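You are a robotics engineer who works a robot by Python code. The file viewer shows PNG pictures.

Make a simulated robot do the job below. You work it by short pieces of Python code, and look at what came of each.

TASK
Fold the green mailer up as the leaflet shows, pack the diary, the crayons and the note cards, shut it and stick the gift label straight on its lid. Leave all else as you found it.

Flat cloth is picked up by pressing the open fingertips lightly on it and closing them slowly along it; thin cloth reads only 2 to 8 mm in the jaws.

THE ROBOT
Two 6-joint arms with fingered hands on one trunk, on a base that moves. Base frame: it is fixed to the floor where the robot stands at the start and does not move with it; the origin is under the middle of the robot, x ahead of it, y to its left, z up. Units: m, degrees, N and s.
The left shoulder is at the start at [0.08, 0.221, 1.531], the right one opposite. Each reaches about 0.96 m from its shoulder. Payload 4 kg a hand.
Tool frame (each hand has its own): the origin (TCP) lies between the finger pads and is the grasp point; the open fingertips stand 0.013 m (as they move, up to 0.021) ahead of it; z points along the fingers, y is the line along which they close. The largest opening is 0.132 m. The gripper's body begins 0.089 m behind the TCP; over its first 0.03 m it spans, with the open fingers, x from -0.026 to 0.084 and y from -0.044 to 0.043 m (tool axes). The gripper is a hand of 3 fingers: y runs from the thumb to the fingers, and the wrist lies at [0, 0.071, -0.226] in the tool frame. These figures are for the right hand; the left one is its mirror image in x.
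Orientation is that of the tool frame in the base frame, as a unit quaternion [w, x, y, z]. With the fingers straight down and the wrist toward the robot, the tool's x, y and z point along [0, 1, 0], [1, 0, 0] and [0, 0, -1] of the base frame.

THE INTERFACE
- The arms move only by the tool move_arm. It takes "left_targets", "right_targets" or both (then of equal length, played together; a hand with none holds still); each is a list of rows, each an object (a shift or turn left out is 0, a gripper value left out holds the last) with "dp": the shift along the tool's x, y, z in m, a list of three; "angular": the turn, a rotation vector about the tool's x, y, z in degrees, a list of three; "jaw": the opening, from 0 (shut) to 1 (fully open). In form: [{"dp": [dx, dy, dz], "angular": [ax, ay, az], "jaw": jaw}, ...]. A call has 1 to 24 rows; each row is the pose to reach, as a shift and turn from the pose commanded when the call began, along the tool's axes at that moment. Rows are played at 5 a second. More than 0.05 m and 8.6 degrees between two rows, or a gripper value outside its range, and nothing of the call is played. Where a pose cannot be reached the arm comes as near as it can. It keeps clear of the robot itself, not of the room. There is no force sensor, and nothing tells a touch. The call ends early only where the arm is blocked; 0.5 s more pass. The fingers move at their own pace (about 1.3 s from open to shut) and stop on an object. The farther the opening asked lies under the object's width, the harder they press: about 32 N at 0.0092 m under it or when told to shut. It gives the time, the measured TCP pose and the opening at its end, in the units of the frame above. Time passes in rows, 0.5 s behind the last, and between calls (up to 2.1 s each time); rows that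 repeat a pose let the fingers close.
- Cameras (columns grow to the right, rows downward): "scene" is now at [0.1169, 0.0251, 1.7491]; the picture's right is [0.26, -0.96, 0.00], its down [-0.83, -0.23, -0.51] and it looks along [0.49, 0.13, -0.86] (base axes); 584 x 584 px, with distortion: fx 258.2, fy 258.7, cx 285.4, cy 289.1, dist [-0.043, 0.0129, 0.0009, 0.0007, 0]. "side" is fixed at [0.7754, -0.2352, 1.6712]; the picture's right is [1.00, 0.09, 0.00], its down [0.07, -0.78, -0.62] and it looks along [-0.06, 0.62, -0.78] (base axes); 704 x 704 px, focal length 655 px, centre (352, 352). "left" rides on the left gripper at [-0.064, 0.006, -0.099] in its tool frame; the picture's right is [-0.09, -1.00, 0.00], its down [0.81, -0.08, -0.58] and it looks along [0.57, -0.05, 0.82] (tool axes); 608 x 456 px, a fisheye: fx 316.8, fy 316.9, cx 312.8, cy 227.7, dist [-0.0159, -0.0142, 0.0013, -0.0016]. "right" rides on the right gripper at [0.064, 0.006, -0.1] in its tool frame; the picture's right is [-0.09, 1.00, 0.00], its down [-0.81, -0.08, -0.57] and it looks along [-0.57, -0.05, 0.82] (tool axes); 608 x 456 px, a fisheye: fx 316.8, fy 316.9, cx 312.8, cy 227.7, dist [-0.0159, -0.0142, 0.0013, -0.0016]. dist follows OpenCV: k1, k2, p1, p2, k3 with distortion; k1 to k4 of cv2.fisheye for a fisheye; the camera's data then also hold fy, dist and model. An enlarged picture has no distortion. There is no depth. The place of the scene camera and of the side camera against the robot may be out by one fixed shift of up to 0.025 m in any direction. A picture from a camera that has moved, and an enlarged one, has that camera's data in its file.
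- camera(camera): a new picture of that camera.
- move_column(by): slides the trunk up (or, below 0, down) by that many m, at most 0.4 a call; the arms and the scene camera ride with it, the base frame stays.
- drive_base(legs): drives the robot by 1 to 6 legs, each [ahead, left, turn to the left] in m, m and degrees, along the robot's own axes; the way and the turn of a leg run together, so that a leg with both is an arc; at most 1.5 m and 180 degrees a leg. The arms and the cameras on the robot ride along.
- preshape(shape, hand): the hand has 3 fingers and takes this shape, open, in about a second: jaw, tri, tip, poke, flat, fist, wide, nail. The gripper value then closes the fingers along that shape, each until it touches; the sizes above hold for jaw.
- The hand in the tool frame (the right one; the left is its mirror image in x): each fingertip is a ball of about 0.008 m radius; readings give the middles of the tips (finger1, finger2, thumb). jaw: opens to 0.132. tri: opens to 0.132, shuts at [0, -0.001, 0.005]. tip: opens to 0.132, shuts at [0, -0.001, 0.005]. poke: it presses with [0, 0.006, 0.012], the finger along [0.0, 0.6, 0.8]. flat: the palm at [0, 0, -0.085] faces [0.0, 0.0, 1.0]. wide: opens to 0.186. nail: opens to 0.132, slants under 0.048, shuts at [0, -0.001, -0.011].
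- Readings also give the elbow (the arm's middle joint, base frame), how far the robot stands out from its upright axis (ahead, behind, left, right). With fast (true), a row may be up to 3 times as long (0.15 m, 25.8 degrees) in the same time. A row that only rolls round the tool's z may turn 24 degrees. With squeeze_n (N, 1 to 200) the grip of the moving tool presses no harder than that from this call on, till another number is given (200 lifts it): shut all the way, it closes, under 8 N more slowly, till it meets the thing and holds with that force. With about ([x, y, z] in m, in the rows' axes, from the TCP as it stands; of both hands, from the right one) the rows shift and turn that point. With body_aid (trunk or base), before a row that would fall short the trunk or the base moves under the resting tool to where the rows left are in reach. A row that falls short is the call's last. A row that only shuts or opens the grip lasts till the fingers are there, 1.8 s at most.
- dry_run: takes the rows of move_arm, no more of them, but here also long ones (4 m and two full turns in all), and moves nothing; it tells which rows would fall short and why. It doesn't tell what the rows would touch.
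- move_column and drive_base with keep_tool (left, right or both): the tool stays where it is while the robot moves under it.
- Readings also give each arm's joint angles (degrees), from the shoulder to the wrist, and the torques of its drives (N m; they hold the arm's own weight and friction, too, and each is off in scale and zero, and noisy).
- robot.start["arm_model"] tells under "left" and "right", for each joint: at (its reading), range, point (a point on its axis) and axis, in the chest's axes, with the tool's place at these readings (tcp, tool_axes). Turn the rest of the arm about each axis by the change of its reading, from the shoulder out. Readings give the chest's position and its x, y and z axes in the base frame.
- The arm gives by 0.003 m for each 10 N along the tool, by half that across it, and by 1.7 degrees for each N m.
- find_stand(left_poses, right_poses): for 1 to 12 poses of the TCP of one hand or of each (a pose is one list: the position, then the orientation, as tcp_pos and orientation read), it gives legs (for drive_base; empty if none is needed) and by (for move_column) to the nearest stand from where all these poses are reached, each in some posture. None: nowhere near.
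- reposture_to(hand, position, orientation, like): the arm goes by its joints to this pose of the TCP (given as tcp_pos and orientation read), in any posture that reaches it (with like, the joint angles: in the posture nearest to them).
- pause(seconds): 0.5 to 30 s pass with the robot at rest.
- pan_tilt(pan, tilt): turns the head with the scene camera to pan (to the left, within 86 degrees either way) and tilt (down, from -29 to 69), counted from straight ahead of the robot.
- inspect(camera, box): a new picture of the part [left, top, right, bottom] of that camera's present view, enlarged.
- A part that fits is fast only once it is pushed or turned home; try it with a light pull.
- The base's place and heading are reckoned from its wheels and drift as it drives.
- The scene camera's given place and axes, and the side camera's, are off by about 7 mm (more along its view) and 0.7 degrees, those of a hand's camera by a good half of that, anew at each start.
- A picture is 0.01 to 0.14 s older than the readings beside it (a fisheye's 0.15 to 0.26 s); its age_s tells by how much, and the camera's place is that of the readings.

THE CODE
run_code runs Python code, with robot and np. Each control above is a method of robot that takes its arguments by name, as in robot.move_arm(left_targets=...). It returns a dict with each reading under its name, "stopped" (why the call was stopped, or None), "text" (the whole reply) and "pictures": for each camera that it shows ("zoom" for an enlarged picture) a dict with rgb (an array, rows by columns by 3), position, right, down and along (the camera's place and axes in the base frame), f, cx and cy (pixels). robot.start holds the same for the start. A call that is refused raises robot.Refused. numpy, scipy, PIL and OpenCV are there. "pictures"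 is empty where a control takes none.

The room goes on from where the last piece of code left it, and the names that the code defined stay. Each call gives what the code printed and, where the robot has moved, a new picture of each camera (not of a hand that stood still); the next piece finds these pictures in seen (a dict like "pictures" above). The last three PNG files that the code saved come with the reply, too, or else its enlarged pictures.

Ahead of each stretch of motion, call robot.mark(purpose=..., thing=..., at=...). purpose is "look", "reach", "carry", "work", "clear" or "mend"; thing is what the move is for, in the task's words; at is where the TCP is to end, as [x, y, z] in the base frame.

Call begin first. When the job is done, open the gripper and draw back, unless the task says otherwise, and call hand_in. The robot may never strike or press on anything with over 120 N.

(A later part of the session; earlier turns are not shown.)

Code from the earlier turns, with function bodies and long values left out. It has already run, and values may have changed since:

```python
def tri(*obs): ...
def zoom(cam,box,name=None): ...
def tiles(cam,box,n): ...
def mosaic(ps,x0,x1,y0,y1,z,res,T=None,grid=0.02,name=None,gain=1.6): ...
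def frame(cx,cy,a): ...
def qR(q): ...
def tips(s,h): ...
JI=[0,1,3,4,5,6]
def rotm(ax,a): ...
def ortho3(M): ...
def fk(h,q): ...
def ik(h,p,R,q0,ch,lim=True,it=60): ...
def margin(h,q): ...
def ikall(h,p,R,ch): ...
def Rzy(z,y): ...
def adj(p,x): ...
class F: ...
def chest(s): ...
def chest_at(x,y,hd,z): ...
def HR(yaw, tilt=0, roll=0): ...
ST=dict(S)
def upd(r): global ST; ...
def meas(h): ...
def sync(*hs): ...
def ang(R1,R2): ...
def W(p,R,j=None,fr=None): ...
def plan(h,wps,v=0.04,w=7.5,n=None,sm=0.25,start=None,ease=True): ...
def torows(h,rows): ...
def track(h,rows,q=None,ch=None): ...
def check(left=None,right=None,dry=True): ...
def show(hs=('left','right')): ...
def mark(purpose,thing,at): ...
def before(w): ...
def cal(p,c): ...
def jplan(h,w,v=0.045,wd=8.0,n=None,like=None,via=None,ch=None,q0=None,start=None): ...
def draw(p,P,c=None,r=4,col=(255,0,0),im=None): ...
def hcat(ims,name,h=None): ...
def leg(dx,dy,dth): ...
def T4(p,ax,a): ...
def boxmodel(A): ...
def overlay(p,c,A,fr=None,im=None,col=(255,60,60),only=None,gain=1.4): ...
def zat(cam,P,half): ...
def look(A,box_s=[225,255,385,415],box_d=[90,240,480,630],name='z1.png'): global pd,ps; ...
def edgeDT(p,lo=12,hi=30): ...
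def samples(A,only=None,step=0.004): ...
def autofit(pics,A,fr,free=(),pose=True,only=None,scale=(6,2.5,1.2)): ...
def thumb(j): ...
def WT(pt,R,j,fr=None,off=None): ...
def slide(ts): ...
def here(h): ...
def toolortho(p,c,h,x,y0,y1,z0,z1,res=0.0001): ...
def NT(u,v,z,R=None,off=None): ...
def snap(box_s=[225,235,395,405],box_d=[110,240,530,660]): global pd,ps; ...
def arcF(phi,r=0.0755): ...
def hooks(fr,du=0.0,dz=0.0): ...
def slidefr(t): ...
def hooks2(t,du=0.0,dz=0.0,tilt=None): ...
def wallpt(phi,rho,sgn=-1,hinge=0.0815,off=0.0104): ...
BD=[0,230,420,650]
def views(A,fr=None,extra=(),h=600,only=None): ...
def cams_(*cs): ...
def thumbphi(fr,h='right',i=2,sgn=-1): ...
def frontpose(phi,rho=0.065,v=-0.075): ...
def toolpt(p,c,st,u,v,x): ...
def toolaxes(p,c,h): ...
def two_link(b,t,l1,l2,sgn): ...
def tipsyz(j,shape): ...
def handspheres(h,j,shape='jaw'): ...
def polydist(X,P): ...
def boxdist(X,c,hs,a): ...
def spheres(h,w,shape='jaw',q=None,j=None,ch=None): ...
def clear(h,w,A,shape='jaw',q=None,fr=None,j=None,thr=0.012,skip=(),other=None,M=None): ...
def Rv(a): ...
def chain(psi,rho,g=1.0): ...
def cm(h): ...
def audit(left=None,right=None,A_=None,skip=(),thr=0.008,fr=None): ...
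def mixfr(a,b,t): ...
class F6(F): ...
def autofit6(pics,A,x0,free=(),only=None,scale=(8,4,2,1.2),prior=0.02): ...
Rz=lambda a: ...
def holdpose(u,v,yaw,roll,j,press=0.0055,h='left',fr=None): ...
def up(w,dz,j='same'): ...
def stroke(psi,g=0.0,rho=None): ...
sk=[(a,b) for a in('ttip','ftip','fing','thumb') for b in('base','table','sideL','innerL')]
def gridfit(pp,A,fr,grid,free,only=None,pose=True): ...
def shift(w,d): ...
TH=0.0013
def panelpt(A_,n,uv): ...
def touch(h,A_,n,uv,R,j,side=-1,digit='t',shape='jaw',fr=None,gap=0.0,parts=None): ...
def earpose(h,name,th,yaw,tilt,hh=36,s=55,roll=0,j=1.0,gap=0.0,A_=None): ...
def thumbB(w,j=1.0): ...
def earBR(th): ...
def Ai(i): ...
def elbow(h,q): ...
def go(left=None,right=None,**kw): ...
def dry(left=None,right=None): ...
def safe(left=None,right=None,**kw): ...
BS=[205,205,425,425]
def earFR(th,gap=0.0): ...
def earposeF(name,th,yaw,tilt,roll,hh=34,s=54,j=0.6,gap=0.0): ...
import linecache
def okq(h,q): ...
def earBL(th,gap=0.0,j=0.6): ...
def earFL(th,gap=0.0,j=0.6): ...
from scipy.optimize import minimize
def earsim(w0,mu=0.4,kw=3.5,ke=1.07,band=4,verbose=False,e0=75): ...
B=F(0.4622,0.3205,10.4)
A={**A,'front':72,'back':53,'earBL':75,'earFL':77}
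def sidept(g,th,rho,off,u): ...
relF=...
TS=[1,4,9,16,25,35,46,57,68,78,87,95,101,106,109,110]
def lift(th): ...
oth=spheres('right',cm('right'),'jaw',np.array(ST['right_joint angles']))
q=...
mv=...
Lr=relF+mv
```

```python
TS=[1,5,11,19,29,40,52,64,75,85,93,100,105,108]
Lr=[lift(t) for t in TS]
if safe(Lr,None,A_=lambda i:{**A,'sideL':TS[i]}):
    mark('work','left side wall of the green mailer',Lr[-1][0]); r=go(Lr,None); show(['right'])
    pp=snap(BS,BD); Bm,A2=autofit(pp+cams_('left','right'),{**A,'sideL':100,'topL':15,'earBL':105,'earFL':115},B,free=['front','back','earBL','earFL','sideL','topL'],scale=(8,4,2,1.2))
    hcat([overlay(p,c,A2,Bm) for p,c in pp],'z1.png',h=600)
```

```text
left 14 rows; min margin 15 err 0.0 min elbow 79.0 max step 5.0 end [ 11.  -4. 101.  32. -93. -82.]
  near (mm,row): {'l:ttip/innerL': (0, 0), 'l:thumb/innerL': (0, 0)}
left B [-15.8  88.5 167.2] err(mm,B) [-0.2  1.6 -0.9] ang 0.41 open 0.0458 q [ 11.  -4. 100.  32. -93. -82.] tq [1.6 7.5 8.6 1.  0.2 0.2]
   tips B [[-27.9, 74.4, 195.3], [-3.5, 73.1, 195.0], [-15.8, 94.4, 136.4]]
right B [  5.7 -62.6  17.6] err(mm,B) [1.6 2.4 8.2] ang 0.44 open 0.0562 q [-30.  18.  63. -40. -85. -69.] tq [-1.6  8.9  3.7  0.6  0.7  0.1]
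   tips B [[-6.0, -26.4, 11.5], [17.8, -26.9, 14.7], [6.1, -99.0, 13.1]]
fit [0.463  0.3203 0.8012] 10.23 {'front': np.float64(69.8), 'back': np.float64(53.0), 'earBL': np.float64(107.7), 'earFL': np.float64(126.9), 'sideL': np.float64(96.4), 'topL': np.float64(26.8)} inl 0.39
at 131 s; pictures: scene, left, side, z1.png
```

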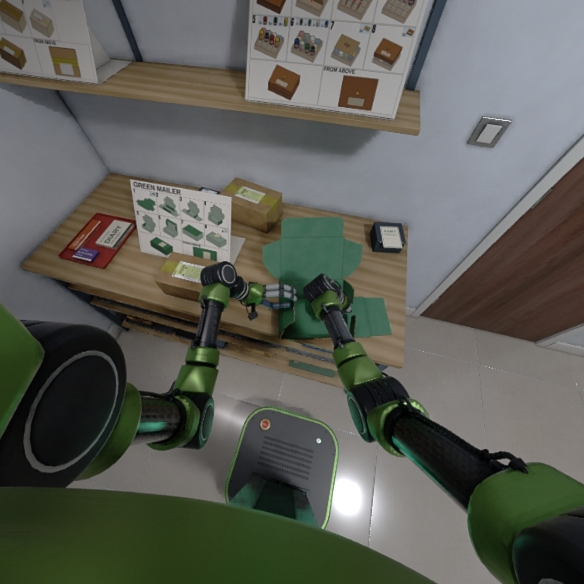

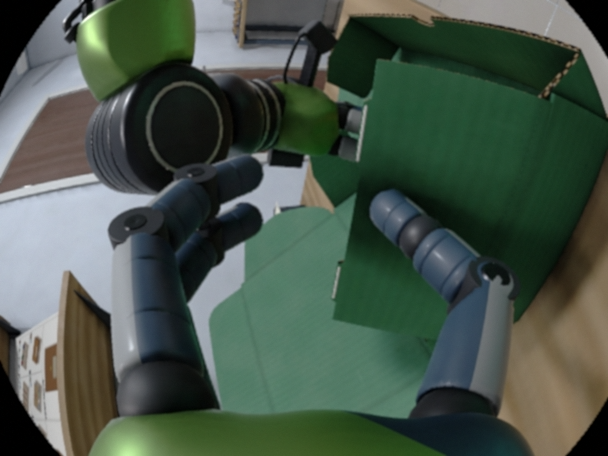

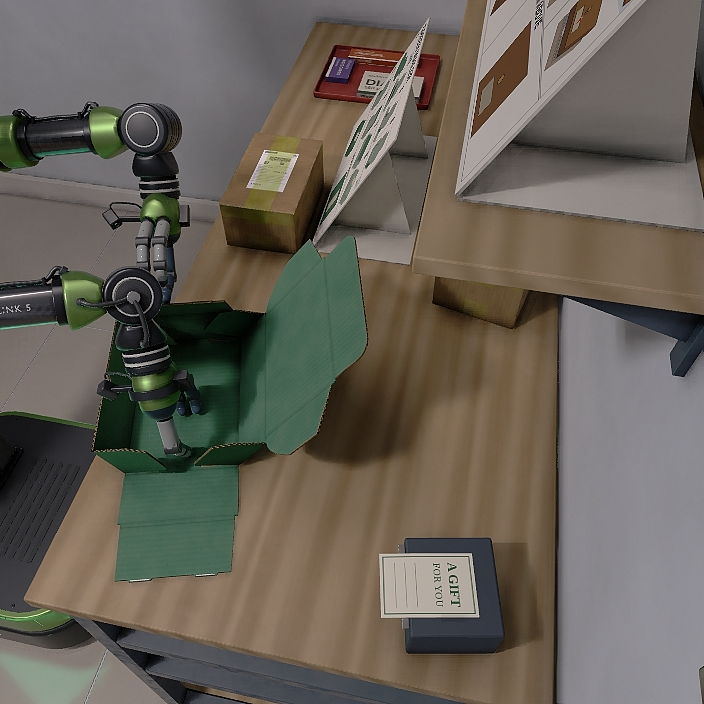

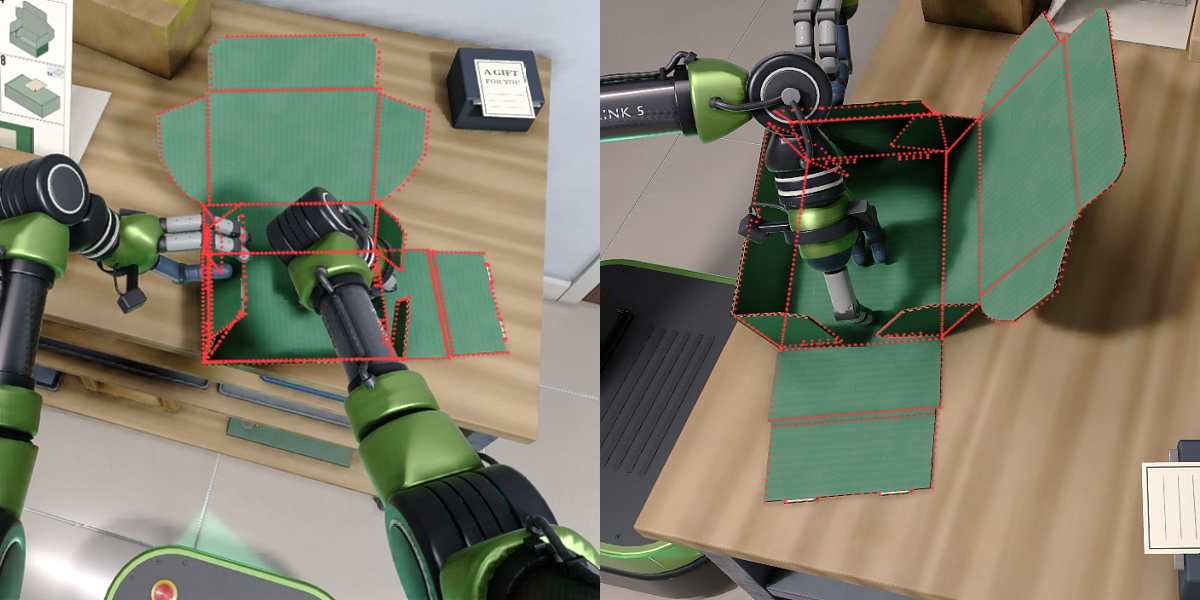

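```python
B=F(0.4626,0.3204,10.3); A={**A,'front':72,'back':53,'earBL':73,'earFL':75,'earBR':74,'earFR':79}
def eargrip(bk,e,j,gam=22,hh=36,s=56,d=(0,0,0)):
    boxmodel({**A,'back':bk,'earBR':e}); M=boxmodel.T['earBR']; g=np.radians(gam)
    z=np.array([-np.cos(g),np.sin(g),0]); y=np.array([0,0,1.]); R=M[:3,:3]@np.c_[np.cross(y,z),y,z]
    p=(M@np.array([81.5+hh,-(123+s),0,1]))[:3]/1000+[0,0,TH]
    return W(p-R@np.array([0,0,0.0045])+R@np.array(d,float),R,j)
def wallpt(th,ph,d,off,s1=0.5):
    """(v,z) in mm of a point d along the inner wall, off outside its mid-plane"""
    t=np.radians(th); a=t+np.radians(ph*s1); b=t+np.radians(ph); e=lambda x:np.array([np.cos(x),np.sin(x)])
    return np.array([126,1.3])+75.5*e(t)+6.8*e(a)+d*e(b)+off*np.array([np.sin(b),-np.cos(b)])
def twotip(g,u,Pf,Pt,roll=0,fr=None,dyaw=0):
    """hand at side g (+1 left) with fingertips at Pf and thumb tip at Pt, (|v|,z) in mm"""
    Pf=np.array(Pf,float); Pt=np.array(Pt,float); D=Pf-Pt; L=np.linalg.norm(D); j=float(np.clip((L-17.2)/131.5,0,1))
    tilt=np.degrees(np.arctan2(D[1],-D[0])); R=HR(-90*g+dyaw,tilt,roll); tt,ft=tipsyz(j,'jaw')
    return W(np.array([u,g*Pf[0],Pf[1]])/1000-R@np.array([0,*ft]),R,j,fr)
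def Aw(th,ph,s='L',**k): return {**A,'side'+s:th,'top'+s:ph/2,'inner'+s:ph/2,**k}
q=np.array(ST['right_joint angles'])
for bk,e in((53,74),(68,82),(82,90),(91.5,92)):
    w=eargrip(bk,e,0.02); q,er=ik('right',w[0],w[1],q,chest(ST),lim=False)
    print(bk,(B.inv(w[0])*1000).round(),q[JI].round(),okq('right',q),elbow('right',q).round(3),clear('right',w,{**A,'back':bk,'earBR':e},q=q))
oth=spheres('right',w,'jaw',q)
KS=[(31,8,60,(255,40),-15),(45,10,60,(228,55),-12),(60,13,60,(196,62),-8),(75,16,60,(166,62),-3),(88,20,59,(143,62),0),(90,45,56,(139,60),2),(90,70,54,(138,58),4),(90,90,52,(137.5,57),5),(90,115,51,(137,52),5),(90,140,50,(137,41),5),(90,160,49,(137,30),5),(90,180,48,(136.4,25),5)]
q=np.array(ST['left_joint angles'])
for th,ph,d,Pt,u in KS:
    Pf=wallpt(th,ph,d,9.4); w=twotip(1,u,Pf,Pt); q,er=ik('left',w[0],w[1],q,chest(ST),lim=False)
    print(th,ph,Pf.round(),round(w[2],2),round(np.degrees(np.arctan2(Pf[1]-Pt[1],Pt[0]-Pf[0]))),q[JI].round(),okq('left',q),clear('left',w,Aw(th,ph,back=91.5,earBL=90,earFL=90,earBR=92),q=q,other=oth,thr=0.01))
```

```text
53 [  61. -139.   67.] [-18.  44.  29. -33. -80. -99.] True [ 0.348 -0.136 -0.244] {'ttip/earBR': 0, 'fing/earBR': 10, 'thumb/earBR': 8, 'ftip/earBR': 0}
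68 [  44. -131.   60.] [-20.  25.  60. -37. -84. -90.] True [ 0.257 -0.156 -0.323] {'ttip/earBR': 0, 'fing/earBR': 10, 'thumb/earBR': 8, 'ftip/earBR': 0}
82 [  30. -123.   49.] [-23.  15.  72. -42. -82. -73.] True [ 0.199 -0.17  -0.352] {'ttip/earBR': 0, 'fing/earBR': 10, 'thumb/earBR': 8, 'ftip/earBR': 0}
91.5 [  23. -121.   40.] [-25.   9.  76. -45. -76. -63.] True [ 0.164 -0.183 -0.364] {'ttip/earBR': 0, 'fing/earBR': 10, 'thumb/earBR': 8, 'ftip/earBR': 0}
31 8 [249.  75.] 0.14 80 [  39.    5.   67.   36.  -90. -119.] True {'fing/innerL': -4, 'ftip/innerL': 0, 'palm/parcel': 15}
45 10 [226. 104.] 0.24 87 [  38.    6.   65.   43.  -92. -118.] True {'fing/innerL': 3, 'ftip/innerL': 0, 'palm/parcel': 12}
60 13 [193. 128.] 0.37 87 [  33.    3.   71.   45.  -91. -113.] True {'fing/innerL': 8, 'ftip/innerL': 0}
75 16 [155. 141.] 0.48 82 [  26.    1.   78.   41.  -89. -104.] True {'ftip/innerL': 0}
88 20 [118. 143.] 0.51 73 [ 19.  -1.  86.  33. -88. -95.] True {'ttip/sideL': 5, 'ftip/innerL': 0}
90 45 [ 90. 129.] 0.51 55 [  8.  -1.  94.  15. -91. -82.] True {'ttip/earBL': 7, 'ttip/sideL': 3, 'ftip/innerL': 0}
90 70 [ 75. 110.] 0.49 39 [ -1.   2.  95.  -1. -97. -73.] True {'ttip/earBL': 5, 'ttip/sideL': 2, 'ftip/innerL': 0}
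90 90 [69. 91.] 0.45 26 [  -8.    5.   92.  -13. -103.  -68.] True {'ttip/earBL': 5, 'ttip/sideL': 2, 'ftip/innerL': 0}
90 115 [70. 67.] 0.39 13 [ -15.    9.   85.  -24. -107.  -63.] True {'ttip/earBL': 4, 'ttip/sideL': 1, 'thumb/sideL': 8, 'ftip/innerL': 0}
90 140 [80. 47.] 0.3 6 [ -18.   11.   79.  -29. -108.  -61.] True {'ttip/earBL': 4, 'ttip/sideL': 1, 'thumb/sideL': 8, 'ftip/innerL': 0}
90 160 [94. 35.] 0.2 7 [ -17.   11.   78.  -29. -106.  -61.] True {'ttip/earBL': 4, 'ttip/sideL': 1, 'thumb/sideL': 9, 'ftip/innerL': 0}
90 180 [110.  29.] 0.07 8 [ -15.    9.   79.  -28. -104.  -62.] True {'ttip/earBL': 3, 'ftip/earBL': 4, 'ftip/earFL': 4, 'ttip/sideL': 0, 'thumb/sideL': 9, 'ftip/sideL': 7, 'ttip/innerL': 7, 'fing/innerL': 8, 'ftip/innerL': 0}
at 131 s; pictures: none, as the robot has not moved
```

```python
GAM=26
TD=[104,96,85,72,59,47,38]
Ld=[lift(t) for t in TD]
w0=twotip(1,-18,wallpt(30,6,60,9.4)+[6,-7],(262,33))
Ld+=[WT([-0.034,0.268,0.060],HR(-90,72),0.3),WT([-0.028,0.282,0.046],HR(-90,76),0.2),twotip(1,-22,(273,71),(279,37)),twotip(1,-19,(261,67),(267,33)),w0]
g0=eargrip(53,74,0.28,GAM); c0=cm('right')
Rm=plan('right',[up(c0,0.03),W([0.006,-0.085,0.056],HR(90,3,-4),0.4),W([0.006,-0.135,0.066],HR(96,-2,2),0.33),W([0.028,-0.146,0.068],B.R.T@g0[1],0.3),g0],v=0.026,sm=0.3)
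Rr=[list(c0)]*6+Rm
def Ai(i): 
    t=(TD+[33]*30)[i]; return Aw(t-0.46*(t-20)*0.25,(t-20)*0.25,earBL=73,earFL=75)
print(len(Rr),safe(Ld,Rr,A_=Ai,skip=sk[:2]+[('ftip','base'),('ftip','table')]))
print([(B.inv(r[0]+r[1]@thumb(r[2]))*1000).round().tolist() for r in Rm])
```

```text
left 12 rows; min margin 15 err 0.0 min elbow 63.0 max step 11.0 end [  41.    7.   63.   36.  -90. -122.]
right 15 rows; min margin 24 err 0.0 min elbow 41.0 max step 10.0 end [ -17.   37.   41.  -32.  -82. -100.]
  near (mm,row): {'l:ttip/innerL': (-1, 0), 'r:fing/base': (5, 0), 'r:thumb/base': (6, 0), 'r:fing/table': (7, 0), 'l:ftip/innerL': (3, 8), 'l:fing/innerL': (5, 10), 'l:thumb/table': (2, 11)}
15 True
[[4.0, -101.0, 13.0], [5.0, -105.0, 35.0], [6.0, -123.0, 50.0], [8.0, -146.0, 58.0], [12.0, -164.0, 62.0], [22.0, -170.0, 61.0], [36.0, -171.0, 59.0], [58.0, -167.0, 59.0], [66.0, -165.0, 58.0]]
at 131 s; pictures: scene, side
```

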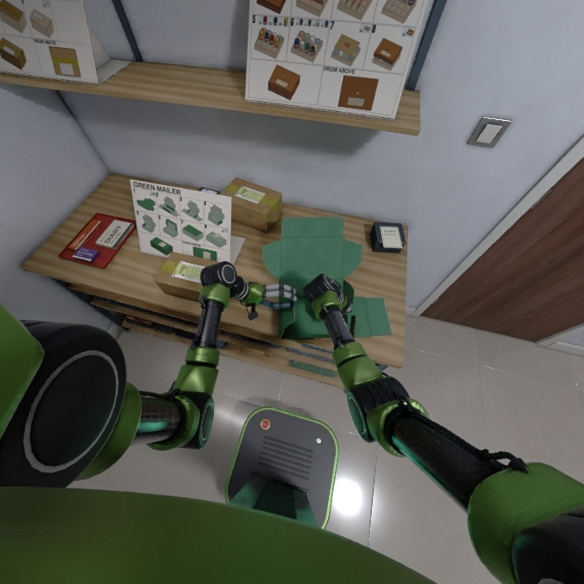

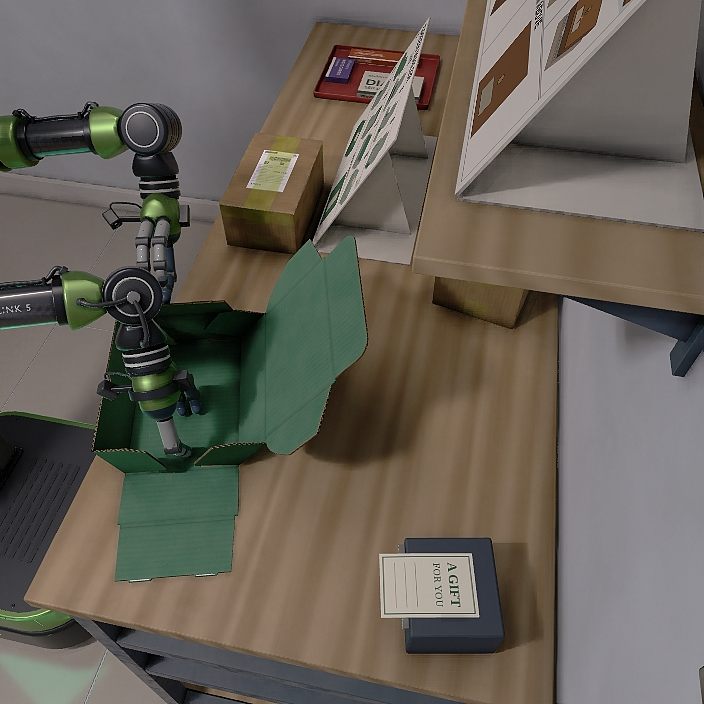

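```python
Ld=[lift(t) for t in TD]+[WT([-0.036,0.264,0.060],HR(-90,72),0.32),WT([-0.031,0.280,0.049],HR(-90,74),0.24),twotip(1,-27,(277,82),(286,44)),twotip(1,-26,(277,77),(285,42))]
if safe(Ld,Rr,A_=Ai,skip=sk[:2]+[('ftip','base'),('ftip','table')]):
    mark('reach','back wall of the green mailer',g0[0]); r=go(Ld,Rr)
    pp=snap(BS,BD); Bm,A2=autofit(pp+cams_('left','right'),{**A,'sideL':30,'topL':6},B,free=['front','back','earBL','earFL','earBR','sideL','topL'],scale=(8,4,2,1.2))
    hcat([overlay(p,c,A2,Bm) for p,c in pp],'z1.png',h=600)
```

```text
left 11 rows; min margin 15 err 0.0 min elbow 70.0 max step 8.0 end [  43.    5.   70.   32.  -93. -121.]
right 15 rows; min margin 24 err 0.0 min elbow 41.0 max step 10.0 end [ -17.   37.   41.  -32.  -82. -100.]
  near (mm,row): {'l:ttip/innerL': (-1, 0), 'r:fing/base': (5, 0), 'r:thumb/base': (6, 0), 'r:fing/table': (7, 0), 'l:ftip/innerL': (2, 8)}
left B [-26.1 286.   59.5] err(mm,B) [-0.1  0.2 -1.7] ang 0.02 open 0.0187 q [  44.    5.   70.   32.  -93. -121.] tq [ 1.6  9.   7.4  0.7 -0.4  0.2]
   tips B [[-38.1, 277.2, 74.9], [-13.6, 276.1, 76.1], [-26.2, 286.1, 41.3]]
right B [  60.5 -137.    67.6] err(mm,B) [-0.6  2.   0.8] ang 0.28 open 0.0381 q [ -18.   37.   42.  -32.  -82. -100.] tq [-0.9 20.   7.8 -0.7  0.   0. ]
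   tips B [[42.3, -113.3, 69.6], [64.7, -106.9, 64.1], [65.9, -164.2, 58.9]]
fit [0.4627 0.3204 0.8012] 10.56 {'front': np.float64(66.2), 'back': np.float64(52.9), 'earBL': np.float64(67.6), 'earFL': np.float64(70.0), 'earBR': np.float64(74.1), 'sideL': np.float64(54.8), 'topL': np.float64(-24.7)} inl 0.4
at 135 s; pictures: scene, right, left, side, z1.png
```

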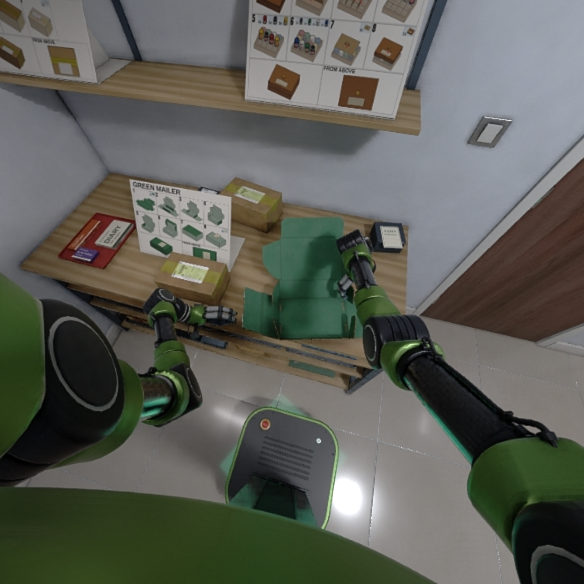

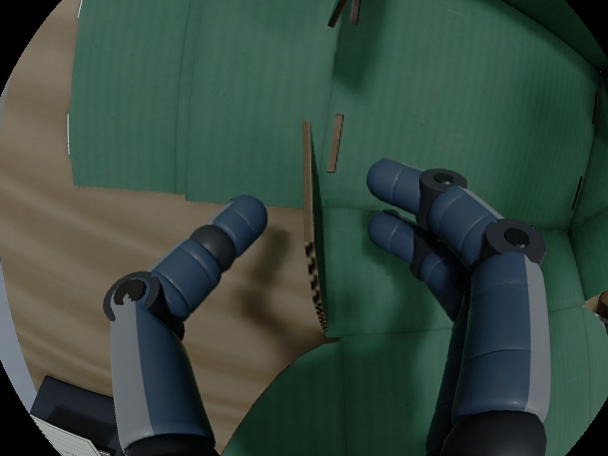

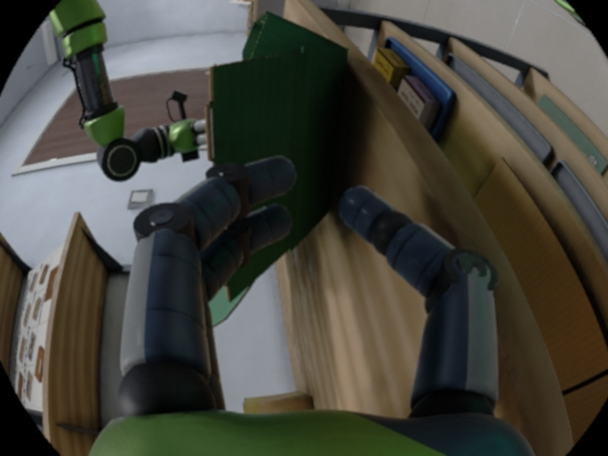

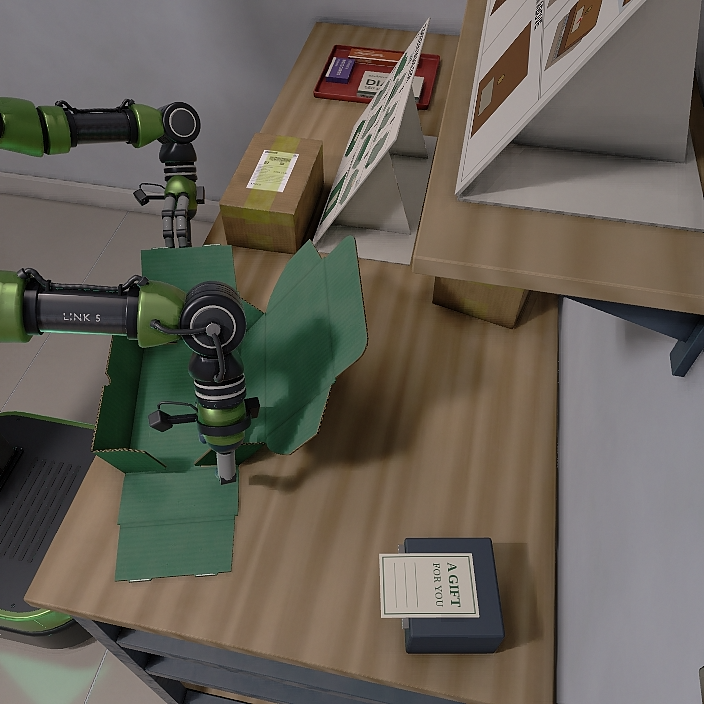

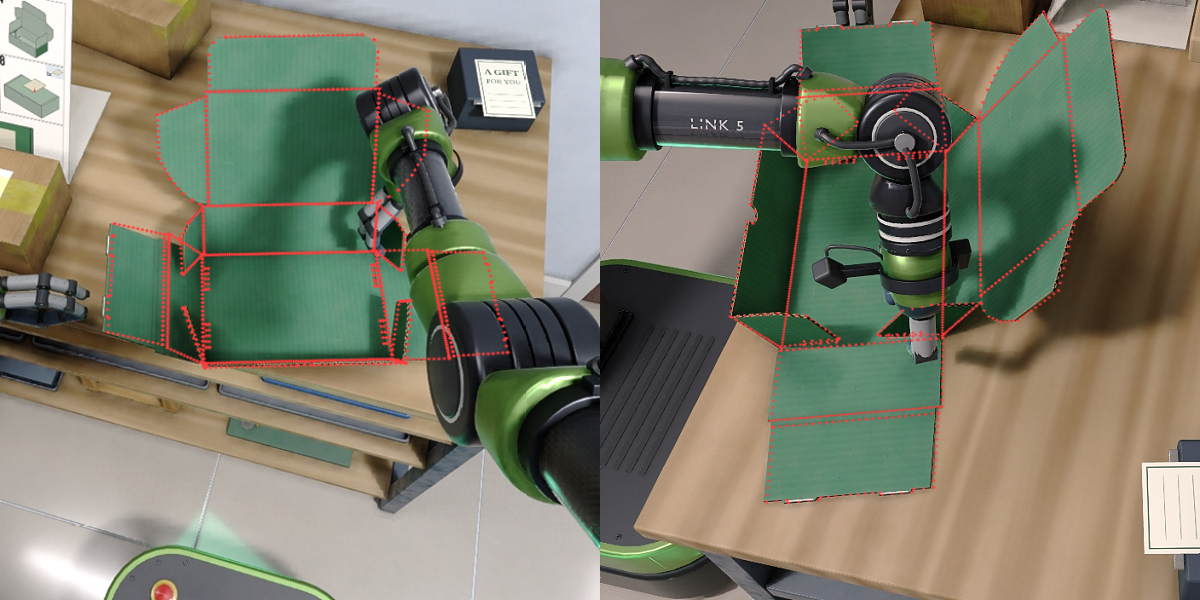

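```python
pl=cams_('left','right'); pz=pp+pl
for s0,t0 in((36,4),(42,2),(46,-4)):
    Bm,A2=autofit(pz,{**A,'sideL':s0,'topL':t0,'front':69},B,free=['front','sideL','topL'],pose=False,scale=(3,1.5,1.0))
Bm,A2=autofit(pz,{**A,'sideL':41,'topL':2,'front':69},B,free=['front','sideL','topL','earFL','earBL'],pose=False,scale=(2,1.0))
zl=zoom('left',[170,0,420,320]); zs=zoom('scene',[232,270,312,350])
hcat([overlay(zl,'left',A2,Bm,gain=2.2),overlay(zs,'scene',A2,Bm,gain=1.8)],'z1.png',h=600)
```

```text
fit [0.4626 0.3204 0.8012] 10.3 {'front': np.float64(66.1), 'sideL': np.float64(55.3), 'topL': np.float64(-25.3)} inl 0.39
fit [0.4626 0.3204 0.8012] 10.3 {'front': np.float64(66.1), 'sideL': np.float64(-27.5), 'topL': np.float64(182.9)} inl 0.42
fit [0.4626 0.3204 0.8012] 10.3 {'front': np.float64(67.2), 'sideL': np.float64(284.1), 'topL': np.float64(-535.6)} inl 0.39
fit [0.4626 0.3204 0.8012] 10.3 {'front': np.float64(66.1), 'sideL': np.float64(42.3), 'topL': np.float64(-1.5), 'earFL': np.float64(70.6), 'earBL': np.float64(71.5)} inl 0.4
at 135 s; pictures: z1.png
```

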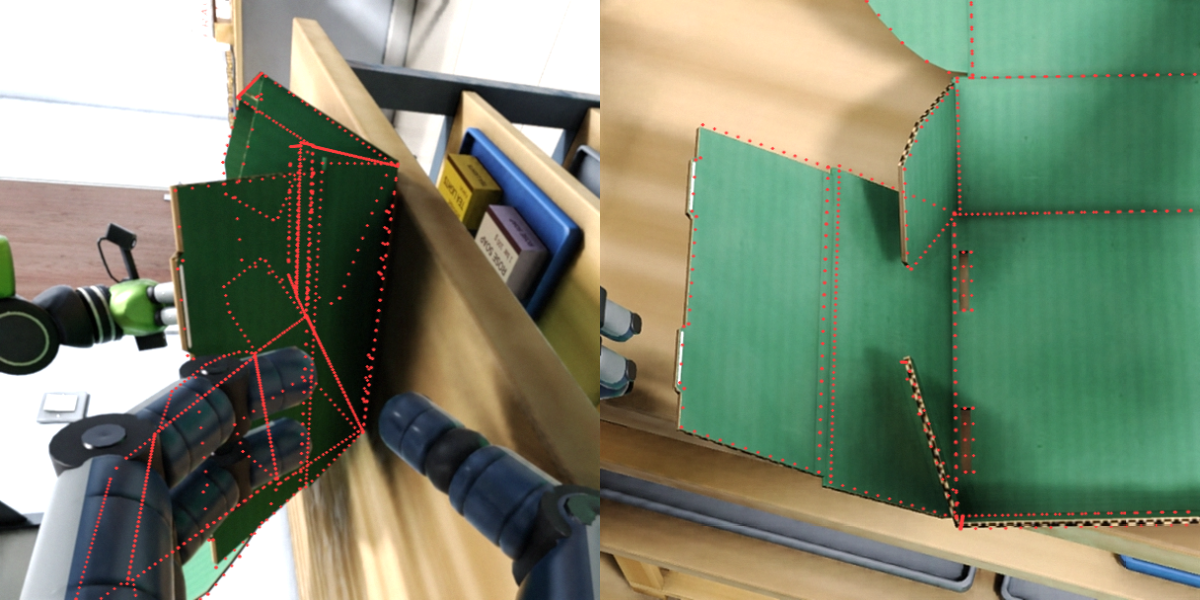

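```python
A={**A,'front':66,'sideL':41,'topL':0,'earFL':71,'earBL':72}
Rr=[eargrip(53,74,0.0,GAM)]+[eargrip(b,e,0.0,GAM) for b,e in((55,75),(60,78),(67,82),(74,86),(80,89),(82,90))]
BK=[53,55,60,67,74,80,82]; EB=[74,75,78,82,86,89,90]
w0=twotip(1,-14,wallpt(41,0,60,14),(250,48))
Lr=plan('left',[w0],n=len(Rr))
if safe(Lr,Rr,A_=lambda i:{**A,'back':BK[i],'earBR':EB[i]},skip=[(a,'earBR') for a in('ttip','ftip')]):
    mark('work','back wall of the green mailer',Rr[-1][0])
    r=go(None,Rr[:1],squeeze_n=200); 
    r=go(Lr[1:],Rr[1:])
    pp=snap(BS,BD); Bm,A2=autofit(pp+cams_('left','right'),{**A,'back':81,'earBR':90},B,free=['front','back','lid','earBL','earBR','wingL'],scale=(4,2,1.2))
    hcat([overlay(p,c,A2,Bm) for p,c in pp],'z1.png',h=600)
```

```text
left 7 rows; min margin 22 err 0.0 min elbow 70.0 max step 1.0 end [  38.    4.   71.   35.  -91. -116.]
right 7 rows; min margin 31 err 0.0 min elbow 42.0 max step 9.0 end [-24.  12.  75. -43. -79. -70.]
  near (mm,row): {'r:thumb/earBR': (6, 0), 'l:fing/innerL': (1, 6), 'l:ftip/innerL': (5, 6), 'l:palm/parcel': (12, 6)}
right B [  61.1 -137.3   68.1] err(mm,B) [0.  1.6 1.3] ang 0.31 open 0.0005 q [ -18.   37.   42.  -32.  -82. -100.] tq [-0.4 20.2  7.9 -0.7 -0.2 -0.2]
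   tips B [[47.6, -134.5, 66.2], [69.8, -128.1, 62.4], [63.0, -144.6, 64.9]]
left B [-14.3 252.7  67. ] err(mm,B) [-0.3  1.7 -0.6] ang 0.37 open 0.0199 q [  38.    4.   70.   35.  -91. -117.] tq [ 1.7  8.9  8.7  0.8 -0.4  0.1]
   tips B [[-26.3, 244.3, 82.6], [-1.8, 243.2, 83.7], [-14.7, 253.3, 47.6]]
right B [  27.9 -122.1   50.9] err(mm,B) [-1.7  0.9  1.9] ang 0.42 open 0.0006 q [-24.  12.  75. -43. -79. -70.] tq [-1.1 13.9  8.1 -0.9  0.3  0. ]
   tips B [[17.9, -115.9, 43.4], [40.4, -116.0, 49.8], [29.0, -130.0, 49.2]]
fit [0.459  0.3206 0.8012] 9.81 {'front': np.float64(69.8), 'back': np.float64(77.9), 'lid': np.float64(-0.2), 'earBL': np.float64(74.0), 'earBR': np.float64(89.6), 'wingL': np.float64(1.8)} inl 0.36
at 140 s; pictures: scene, right, left, side, z1.png
```

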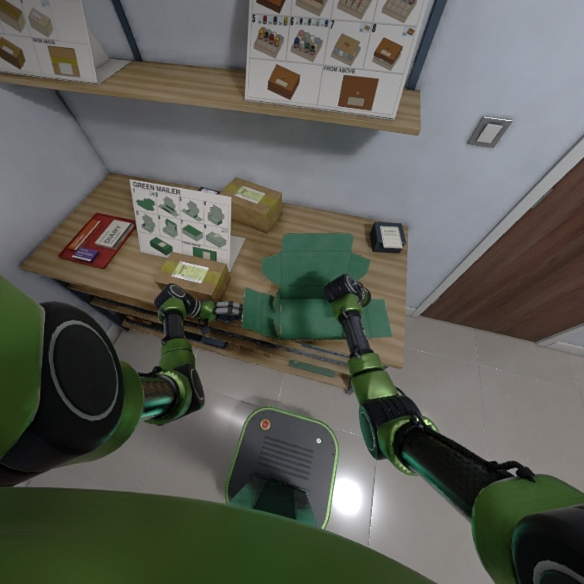

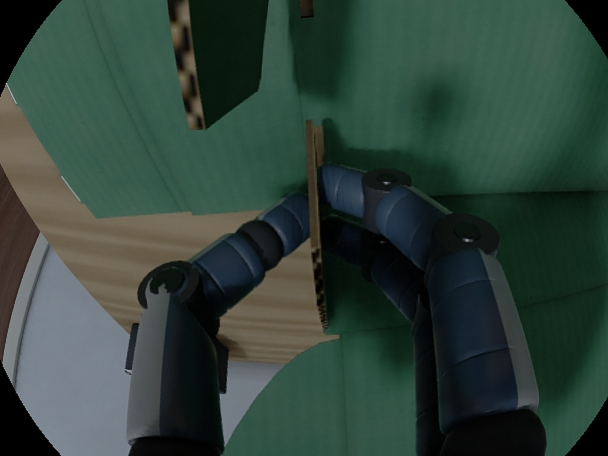

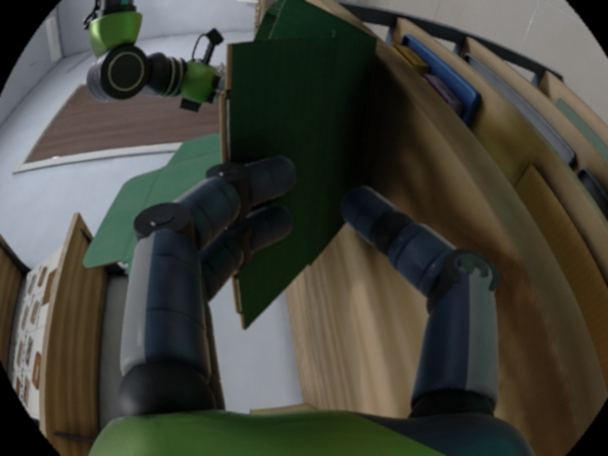

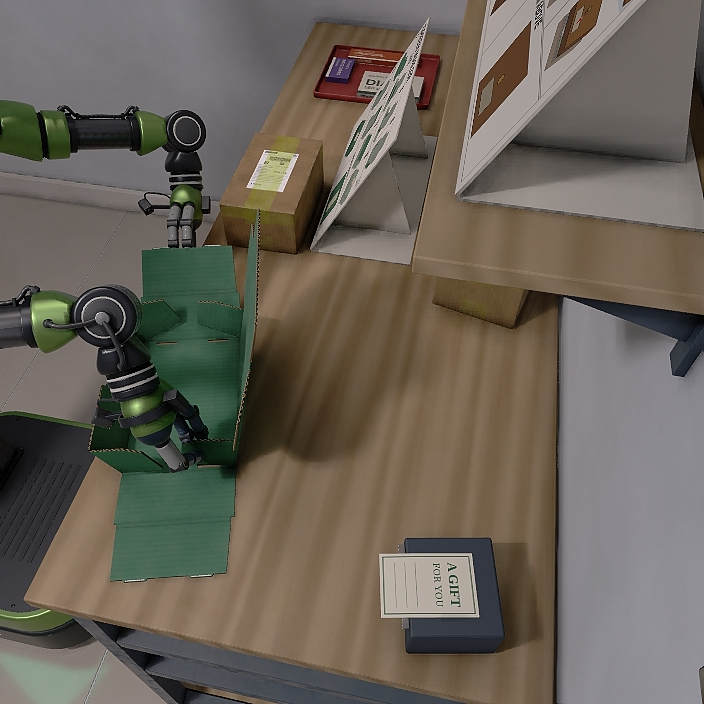

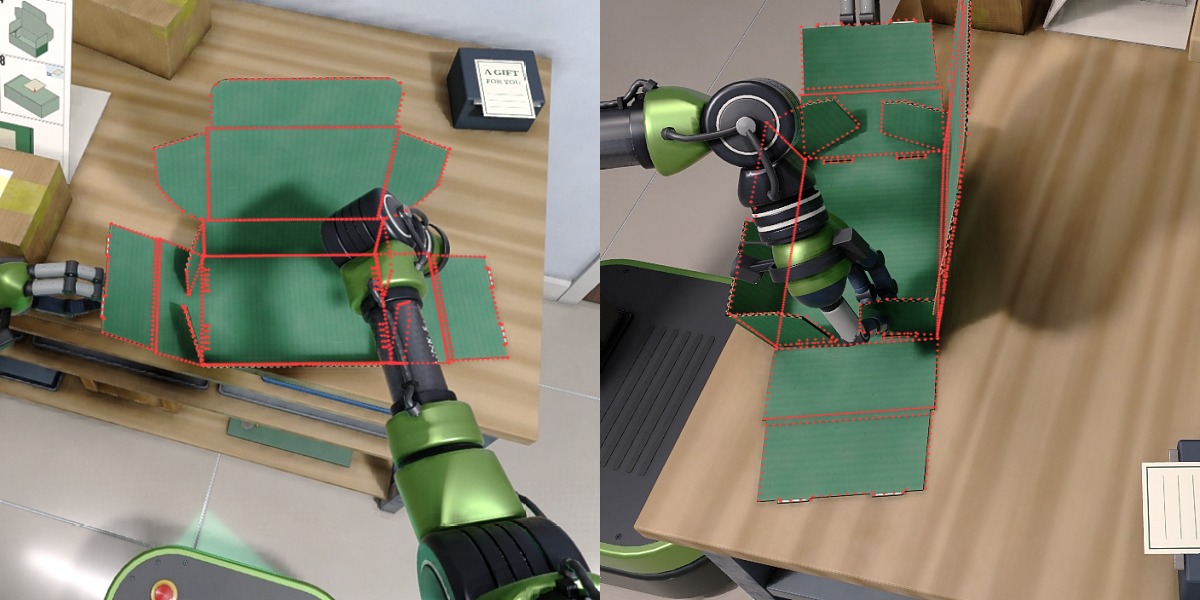

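```python
B=F(0.459,0.3206,9.81); A={**A,'back':78,'lid':0,'front':68,'earBL':74,'earBR':90,'wingL':1}
print((B.inv(eargrip(78,90,0,GAM)[0])*1000).round(1),(B.inv(meas('right')[0])*1000).round(1),(B.inv(cm('right')[0])*1000).round(1))
KS=[(45,2,60,(238,52),-13),(53,5,60,(217,58),-10),(62,8,60,(195,62),-6),(71,11,60,(174,62),-3),(79,14,60,(157,62),-1),(85,16,60,(147,62),0),(88,18,59,(143,62),1),(89,21,59,(142,61),1),(89.5,24,59,(141,61),2),(90,26,58,(140,60),2)]
Lr=[twotip(1,u,wallpt(th,ph,d,9.4),Pt) for th,ph,d,Pt,u in KS]
c0=cm('right'); gF=eargrip(91.5,92,0.0,GAM)
Rr=[list(c0)]*5+[eargrip(84,90.5,0,GAM),eargrip(88.5,91.5,0,GAM),up(gF,-0.001),up(gF,-0.0045),up(gF,-0.0065)]
BK=[78]*5+[80,85,89,91,91]
def Ai(i): return Aw(KS[i][0],KS[i][1],back=BK[i],earBL=max(74,KS[i][0]),earFL=max(72,KS[i][0]))
if safe(Lr,Rr,A_=Ai,skip=[(a,'earBR') for a in('ttip','ftip')]+[('ftip','innerL')]):
    mark('work','left side wall of the green mailer',Lr[-1][0]); r=go(Lr,Rr)
    pp=snap(BS,BD); Bm,A2=autofit(pp+cams_('left','right'),Aw(90,26,back=90,earBL=92,earFL=95),B,free=['front','back','lid','earFL','sideL','topL'],scale=(3,1.5,1.0))
    hcat([overlay(p,c,A2,Bm) for p,c in pp],'z1.png',h=600)
```

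```text
[  33.1 -123.    52.5] [  32.5 -122.6   50.9] [  34.2 -123.6   49. ]
left 10 rows; min margin 23 err 0.0 min elbow 67.0 max step 6.0 end [ 16.  -1.  89.  28. -88. -91.]
right 10 rows; min margin 36 err 0.0 min elbow 75.0 max step 5.0 end [-25.   6.  77. -47. -73. -58.]
  near (mm,row): {'l:fing/innerL': (-1, 0), 'l:palm/parcel': (11, 0), 'r:fing/earBR': (8, 0), 'r:thumb/earBR': (4, 7), 'l:ttip/sideL': (5, 6), 'l:ttip/earBL': (8, 9), 'r:cam/earFR': (7, 9)}
left B [  0.3 127.8 101.1] err(mm,B) [-1.7 -0.4 -1.1] ang 0.26 open 0.0693 q [ 16.  -1.  89.  28. -88. -92.] tq [ 1.7  7.2  8.2  0.6 -0.3  0.1]
   tips B [[-12.2, 106.8, 138.0], [12.5, 106.9, 139.5], [0.6, 139.6, 59.9]]
right B [  19.3 -119.5   37.2] err(mm,B) [-3.2  1.4  3.9] ang 0.19 open 0.0018 q [-26.   6.  78. -47. -73. -58.] tq [-0.9  7.8  5.8 -0.2  0.2 -0.2]
   tips B [[10.9, -113.0, 28.1], [31.6, -114.8, 38.9], [19.5, -127.6, 35.9]]
fit [0.4573 0.3191 0.8012] 9.12 {'front': np.float64(69.5), 'back': np.float64(89.4), 'lid': np.float64(2.8), 'earFL': np.float64(85.8), 'sideL': np.float64(88.7), 'topL': np.float64(13.9)} inl 0.35
at 142 s; pictures: scene, right, left, side, z1.png
```

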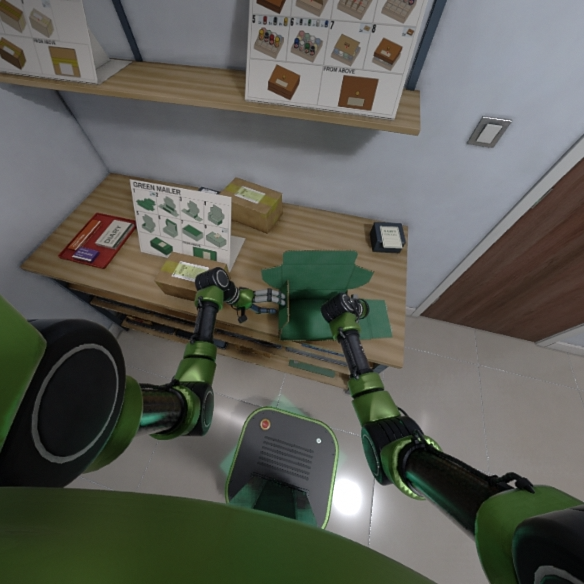

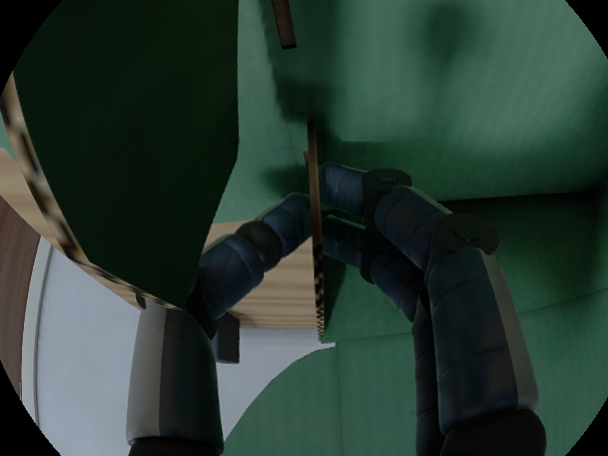

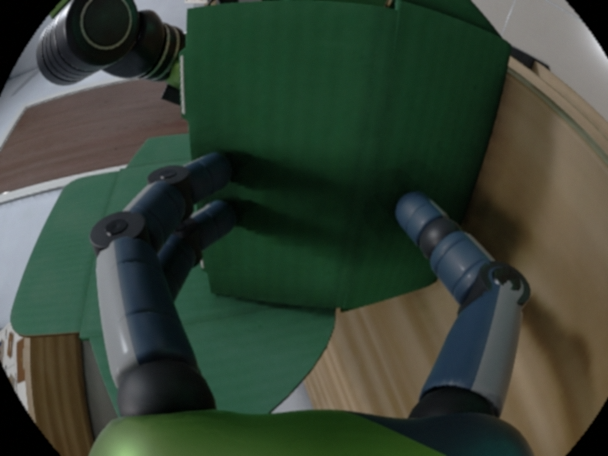

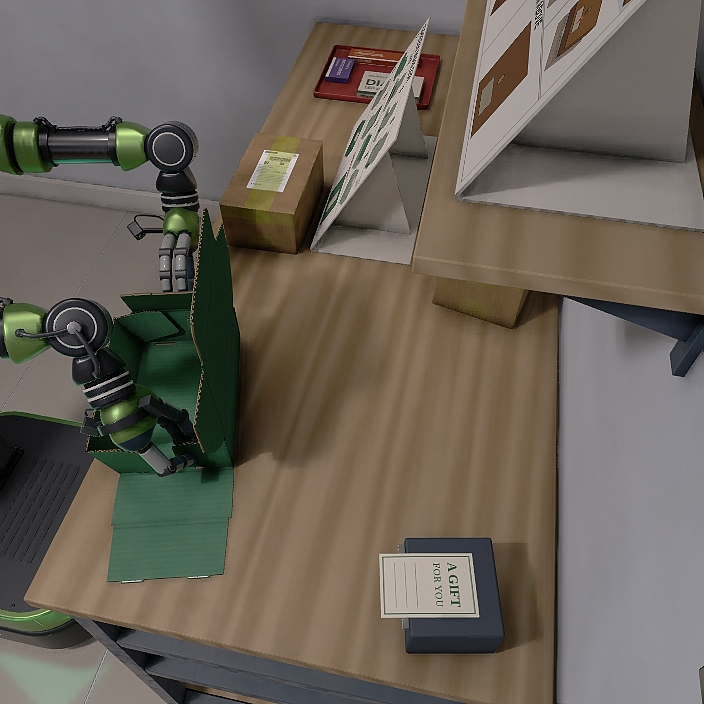

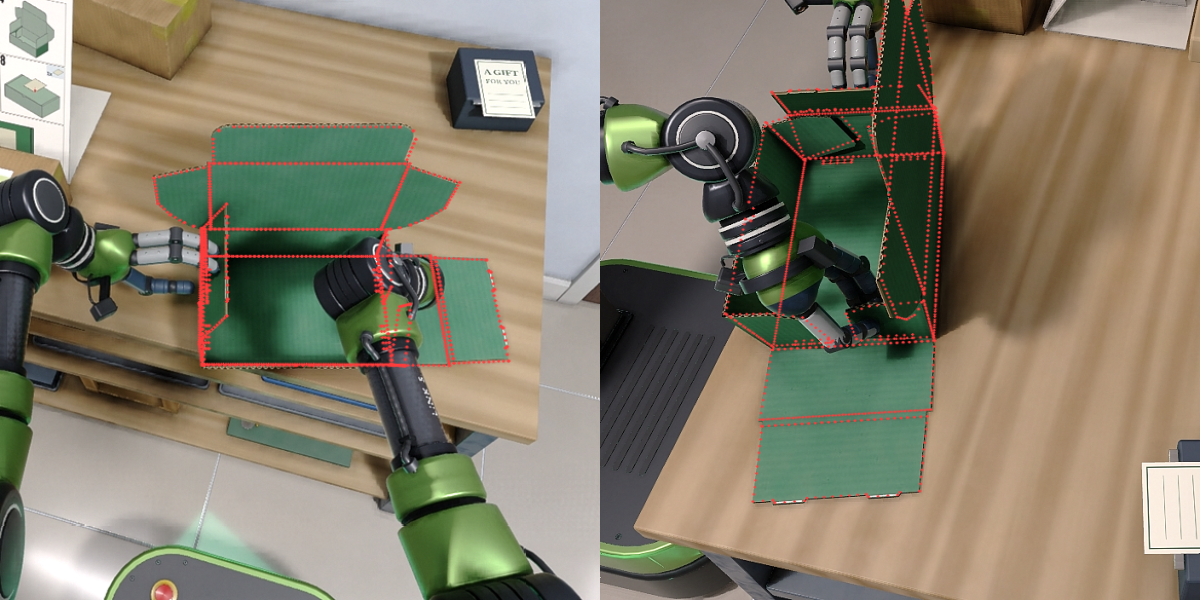

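```python
B=F(0.4573,0.3191,9.12); A={**A2}
g_=lambda p,gm=0.55:(255*(p['rgb']/255.)**gm).astype(np.uint8)
a1=zoom('side',[100,265,250,415]); a2=zoom('scene',[262,272,332,342])
hcat([g_(a1),g_(a2)],'z1.png',h=620); show(['right'])
```

```text
right B [  22.7 -118.1   37.2] err(mm,B) [-3.2  1.4  3.9] ang 0.19 open 0.0018 q [-26.   6.  78. -47. -73. -58.] tq [-0.9  7.8  5.8 -0.2  0.2 -0.2]
   tips B [[14.2, -111.7, 28.1], [34.9, -113.2, 38.9], [22.9, -126.2, 35.9]]
at 142 s; pictures: z1.png
```

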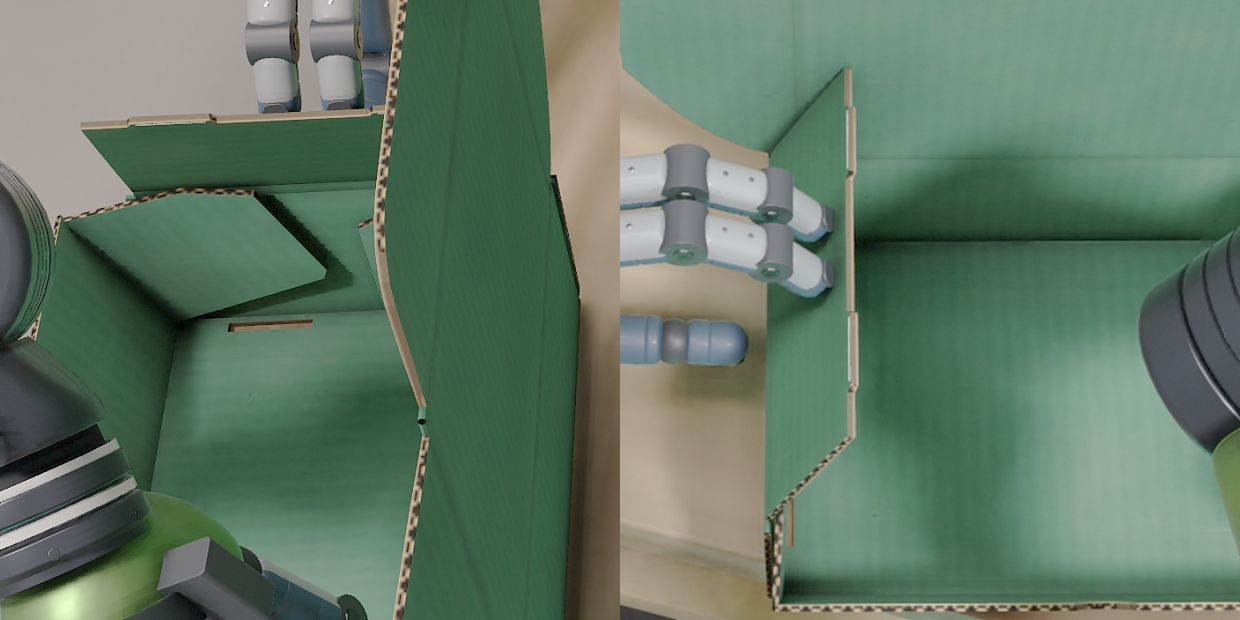

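```python
KS=[(90,33,58,(139.5,60),1),(90,42,57,(139,60),1),(90,53,56,(138.5,59),0),(90,64,55,(138,58),0),(90,75,54,(138,58),-1),(90,85,53,(137.5,57),-2),(90,94,52,(137.5,56),-2),(90,102,52,(137.5,55),-2),(90,108,52,(137,54),-2),(90,111,51.5,(137,53),-2)]
Lr=[twotip(1,u,wallpt(th,ph,d,9.4),Pt) for th,ph,d,Pt,u in KS]
c0=cm('right'); Rr=[up(c0,-0.002,None)]
def Ai(i): return Aw(KS[i][0],KS[i][1],earBL=90,earFL=90,earBR=92)
if safe(Lr,Rr,A_=Ai,skip=[(a,'earBR') for a in('ttip','ftip','thumb','fing')]+[('ftip','innerL')]):
    mark('work','left inner wall of the green mailer',Lr[-1][0]); r=go(Lr,Rr)
    pp=snap(BS,BD); Bm,A2=autofit(pp+cams_('left','right'),Aw(90,110,front=84,earBL=90,earFL=90),B,free=['front','back','lid','sideL','topL'],scale=(3,1.5,1.0))
    a1=zoom('side',[90,265,240,415]); hcat([overlay(*pp[0],A2,Bm),g_(a1)],'z1.png',h=600)
```

```text
left 10 rows; min margin 8 err 0.0 min elbow 88.0 max step 7.0 end [ -15.    7.   88.  -23. -107.  -65.]
right 1 rows; min margin 42 err 0.0 min elbow 77.0 max step 1.0 end [-25.   6.  77. -47. -73. -58.]
  near (mm,row): {'l:ttip/earBL': (5, 8), 'l:ttip/sideL': (1, 7), 'r:cam/earFR': (6, 0)}
left B [ -2.7 104.3  87.1] err(mm,B) [-0.7  0.6 20.2] ang 3.09 open 0.0532 q [ -14.    6.   92.  -21. -107.  -67.] tq [ -1.5  -3.1 -10.4   0.3   1.1   1. ]
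   tips B [[-15.6, 73.1, 94.9], [9.2, 72.3, 94.3], [-1.4, 137.2, 72.0]]
right B [  22.6 -117.9   37.3] err(mm,B) [-3.3  1.6  6. ] ang 0.34 open 0.0017 q [-25.   7.  77. -47. -73. -58.] tq [-1.   6.6  5.3 -0.1 -0.5 -0.5]
   tips B [[14.2, -111.5, 28.2], [34.8, -113.0, 39.0], [22.9, -126.0, 36.1]]
fit [0.4567 0.3188 0.8012] 9.22 {'front': np.float64(82.7), 'back': np.float64(89.4), 'lid': np.float64(2.4), 'sideL': np.float64(88.7), 'topL': np.float64(59.2)} inl 0.33
at 145 s; pictures: scene, left, side, z1.png
```

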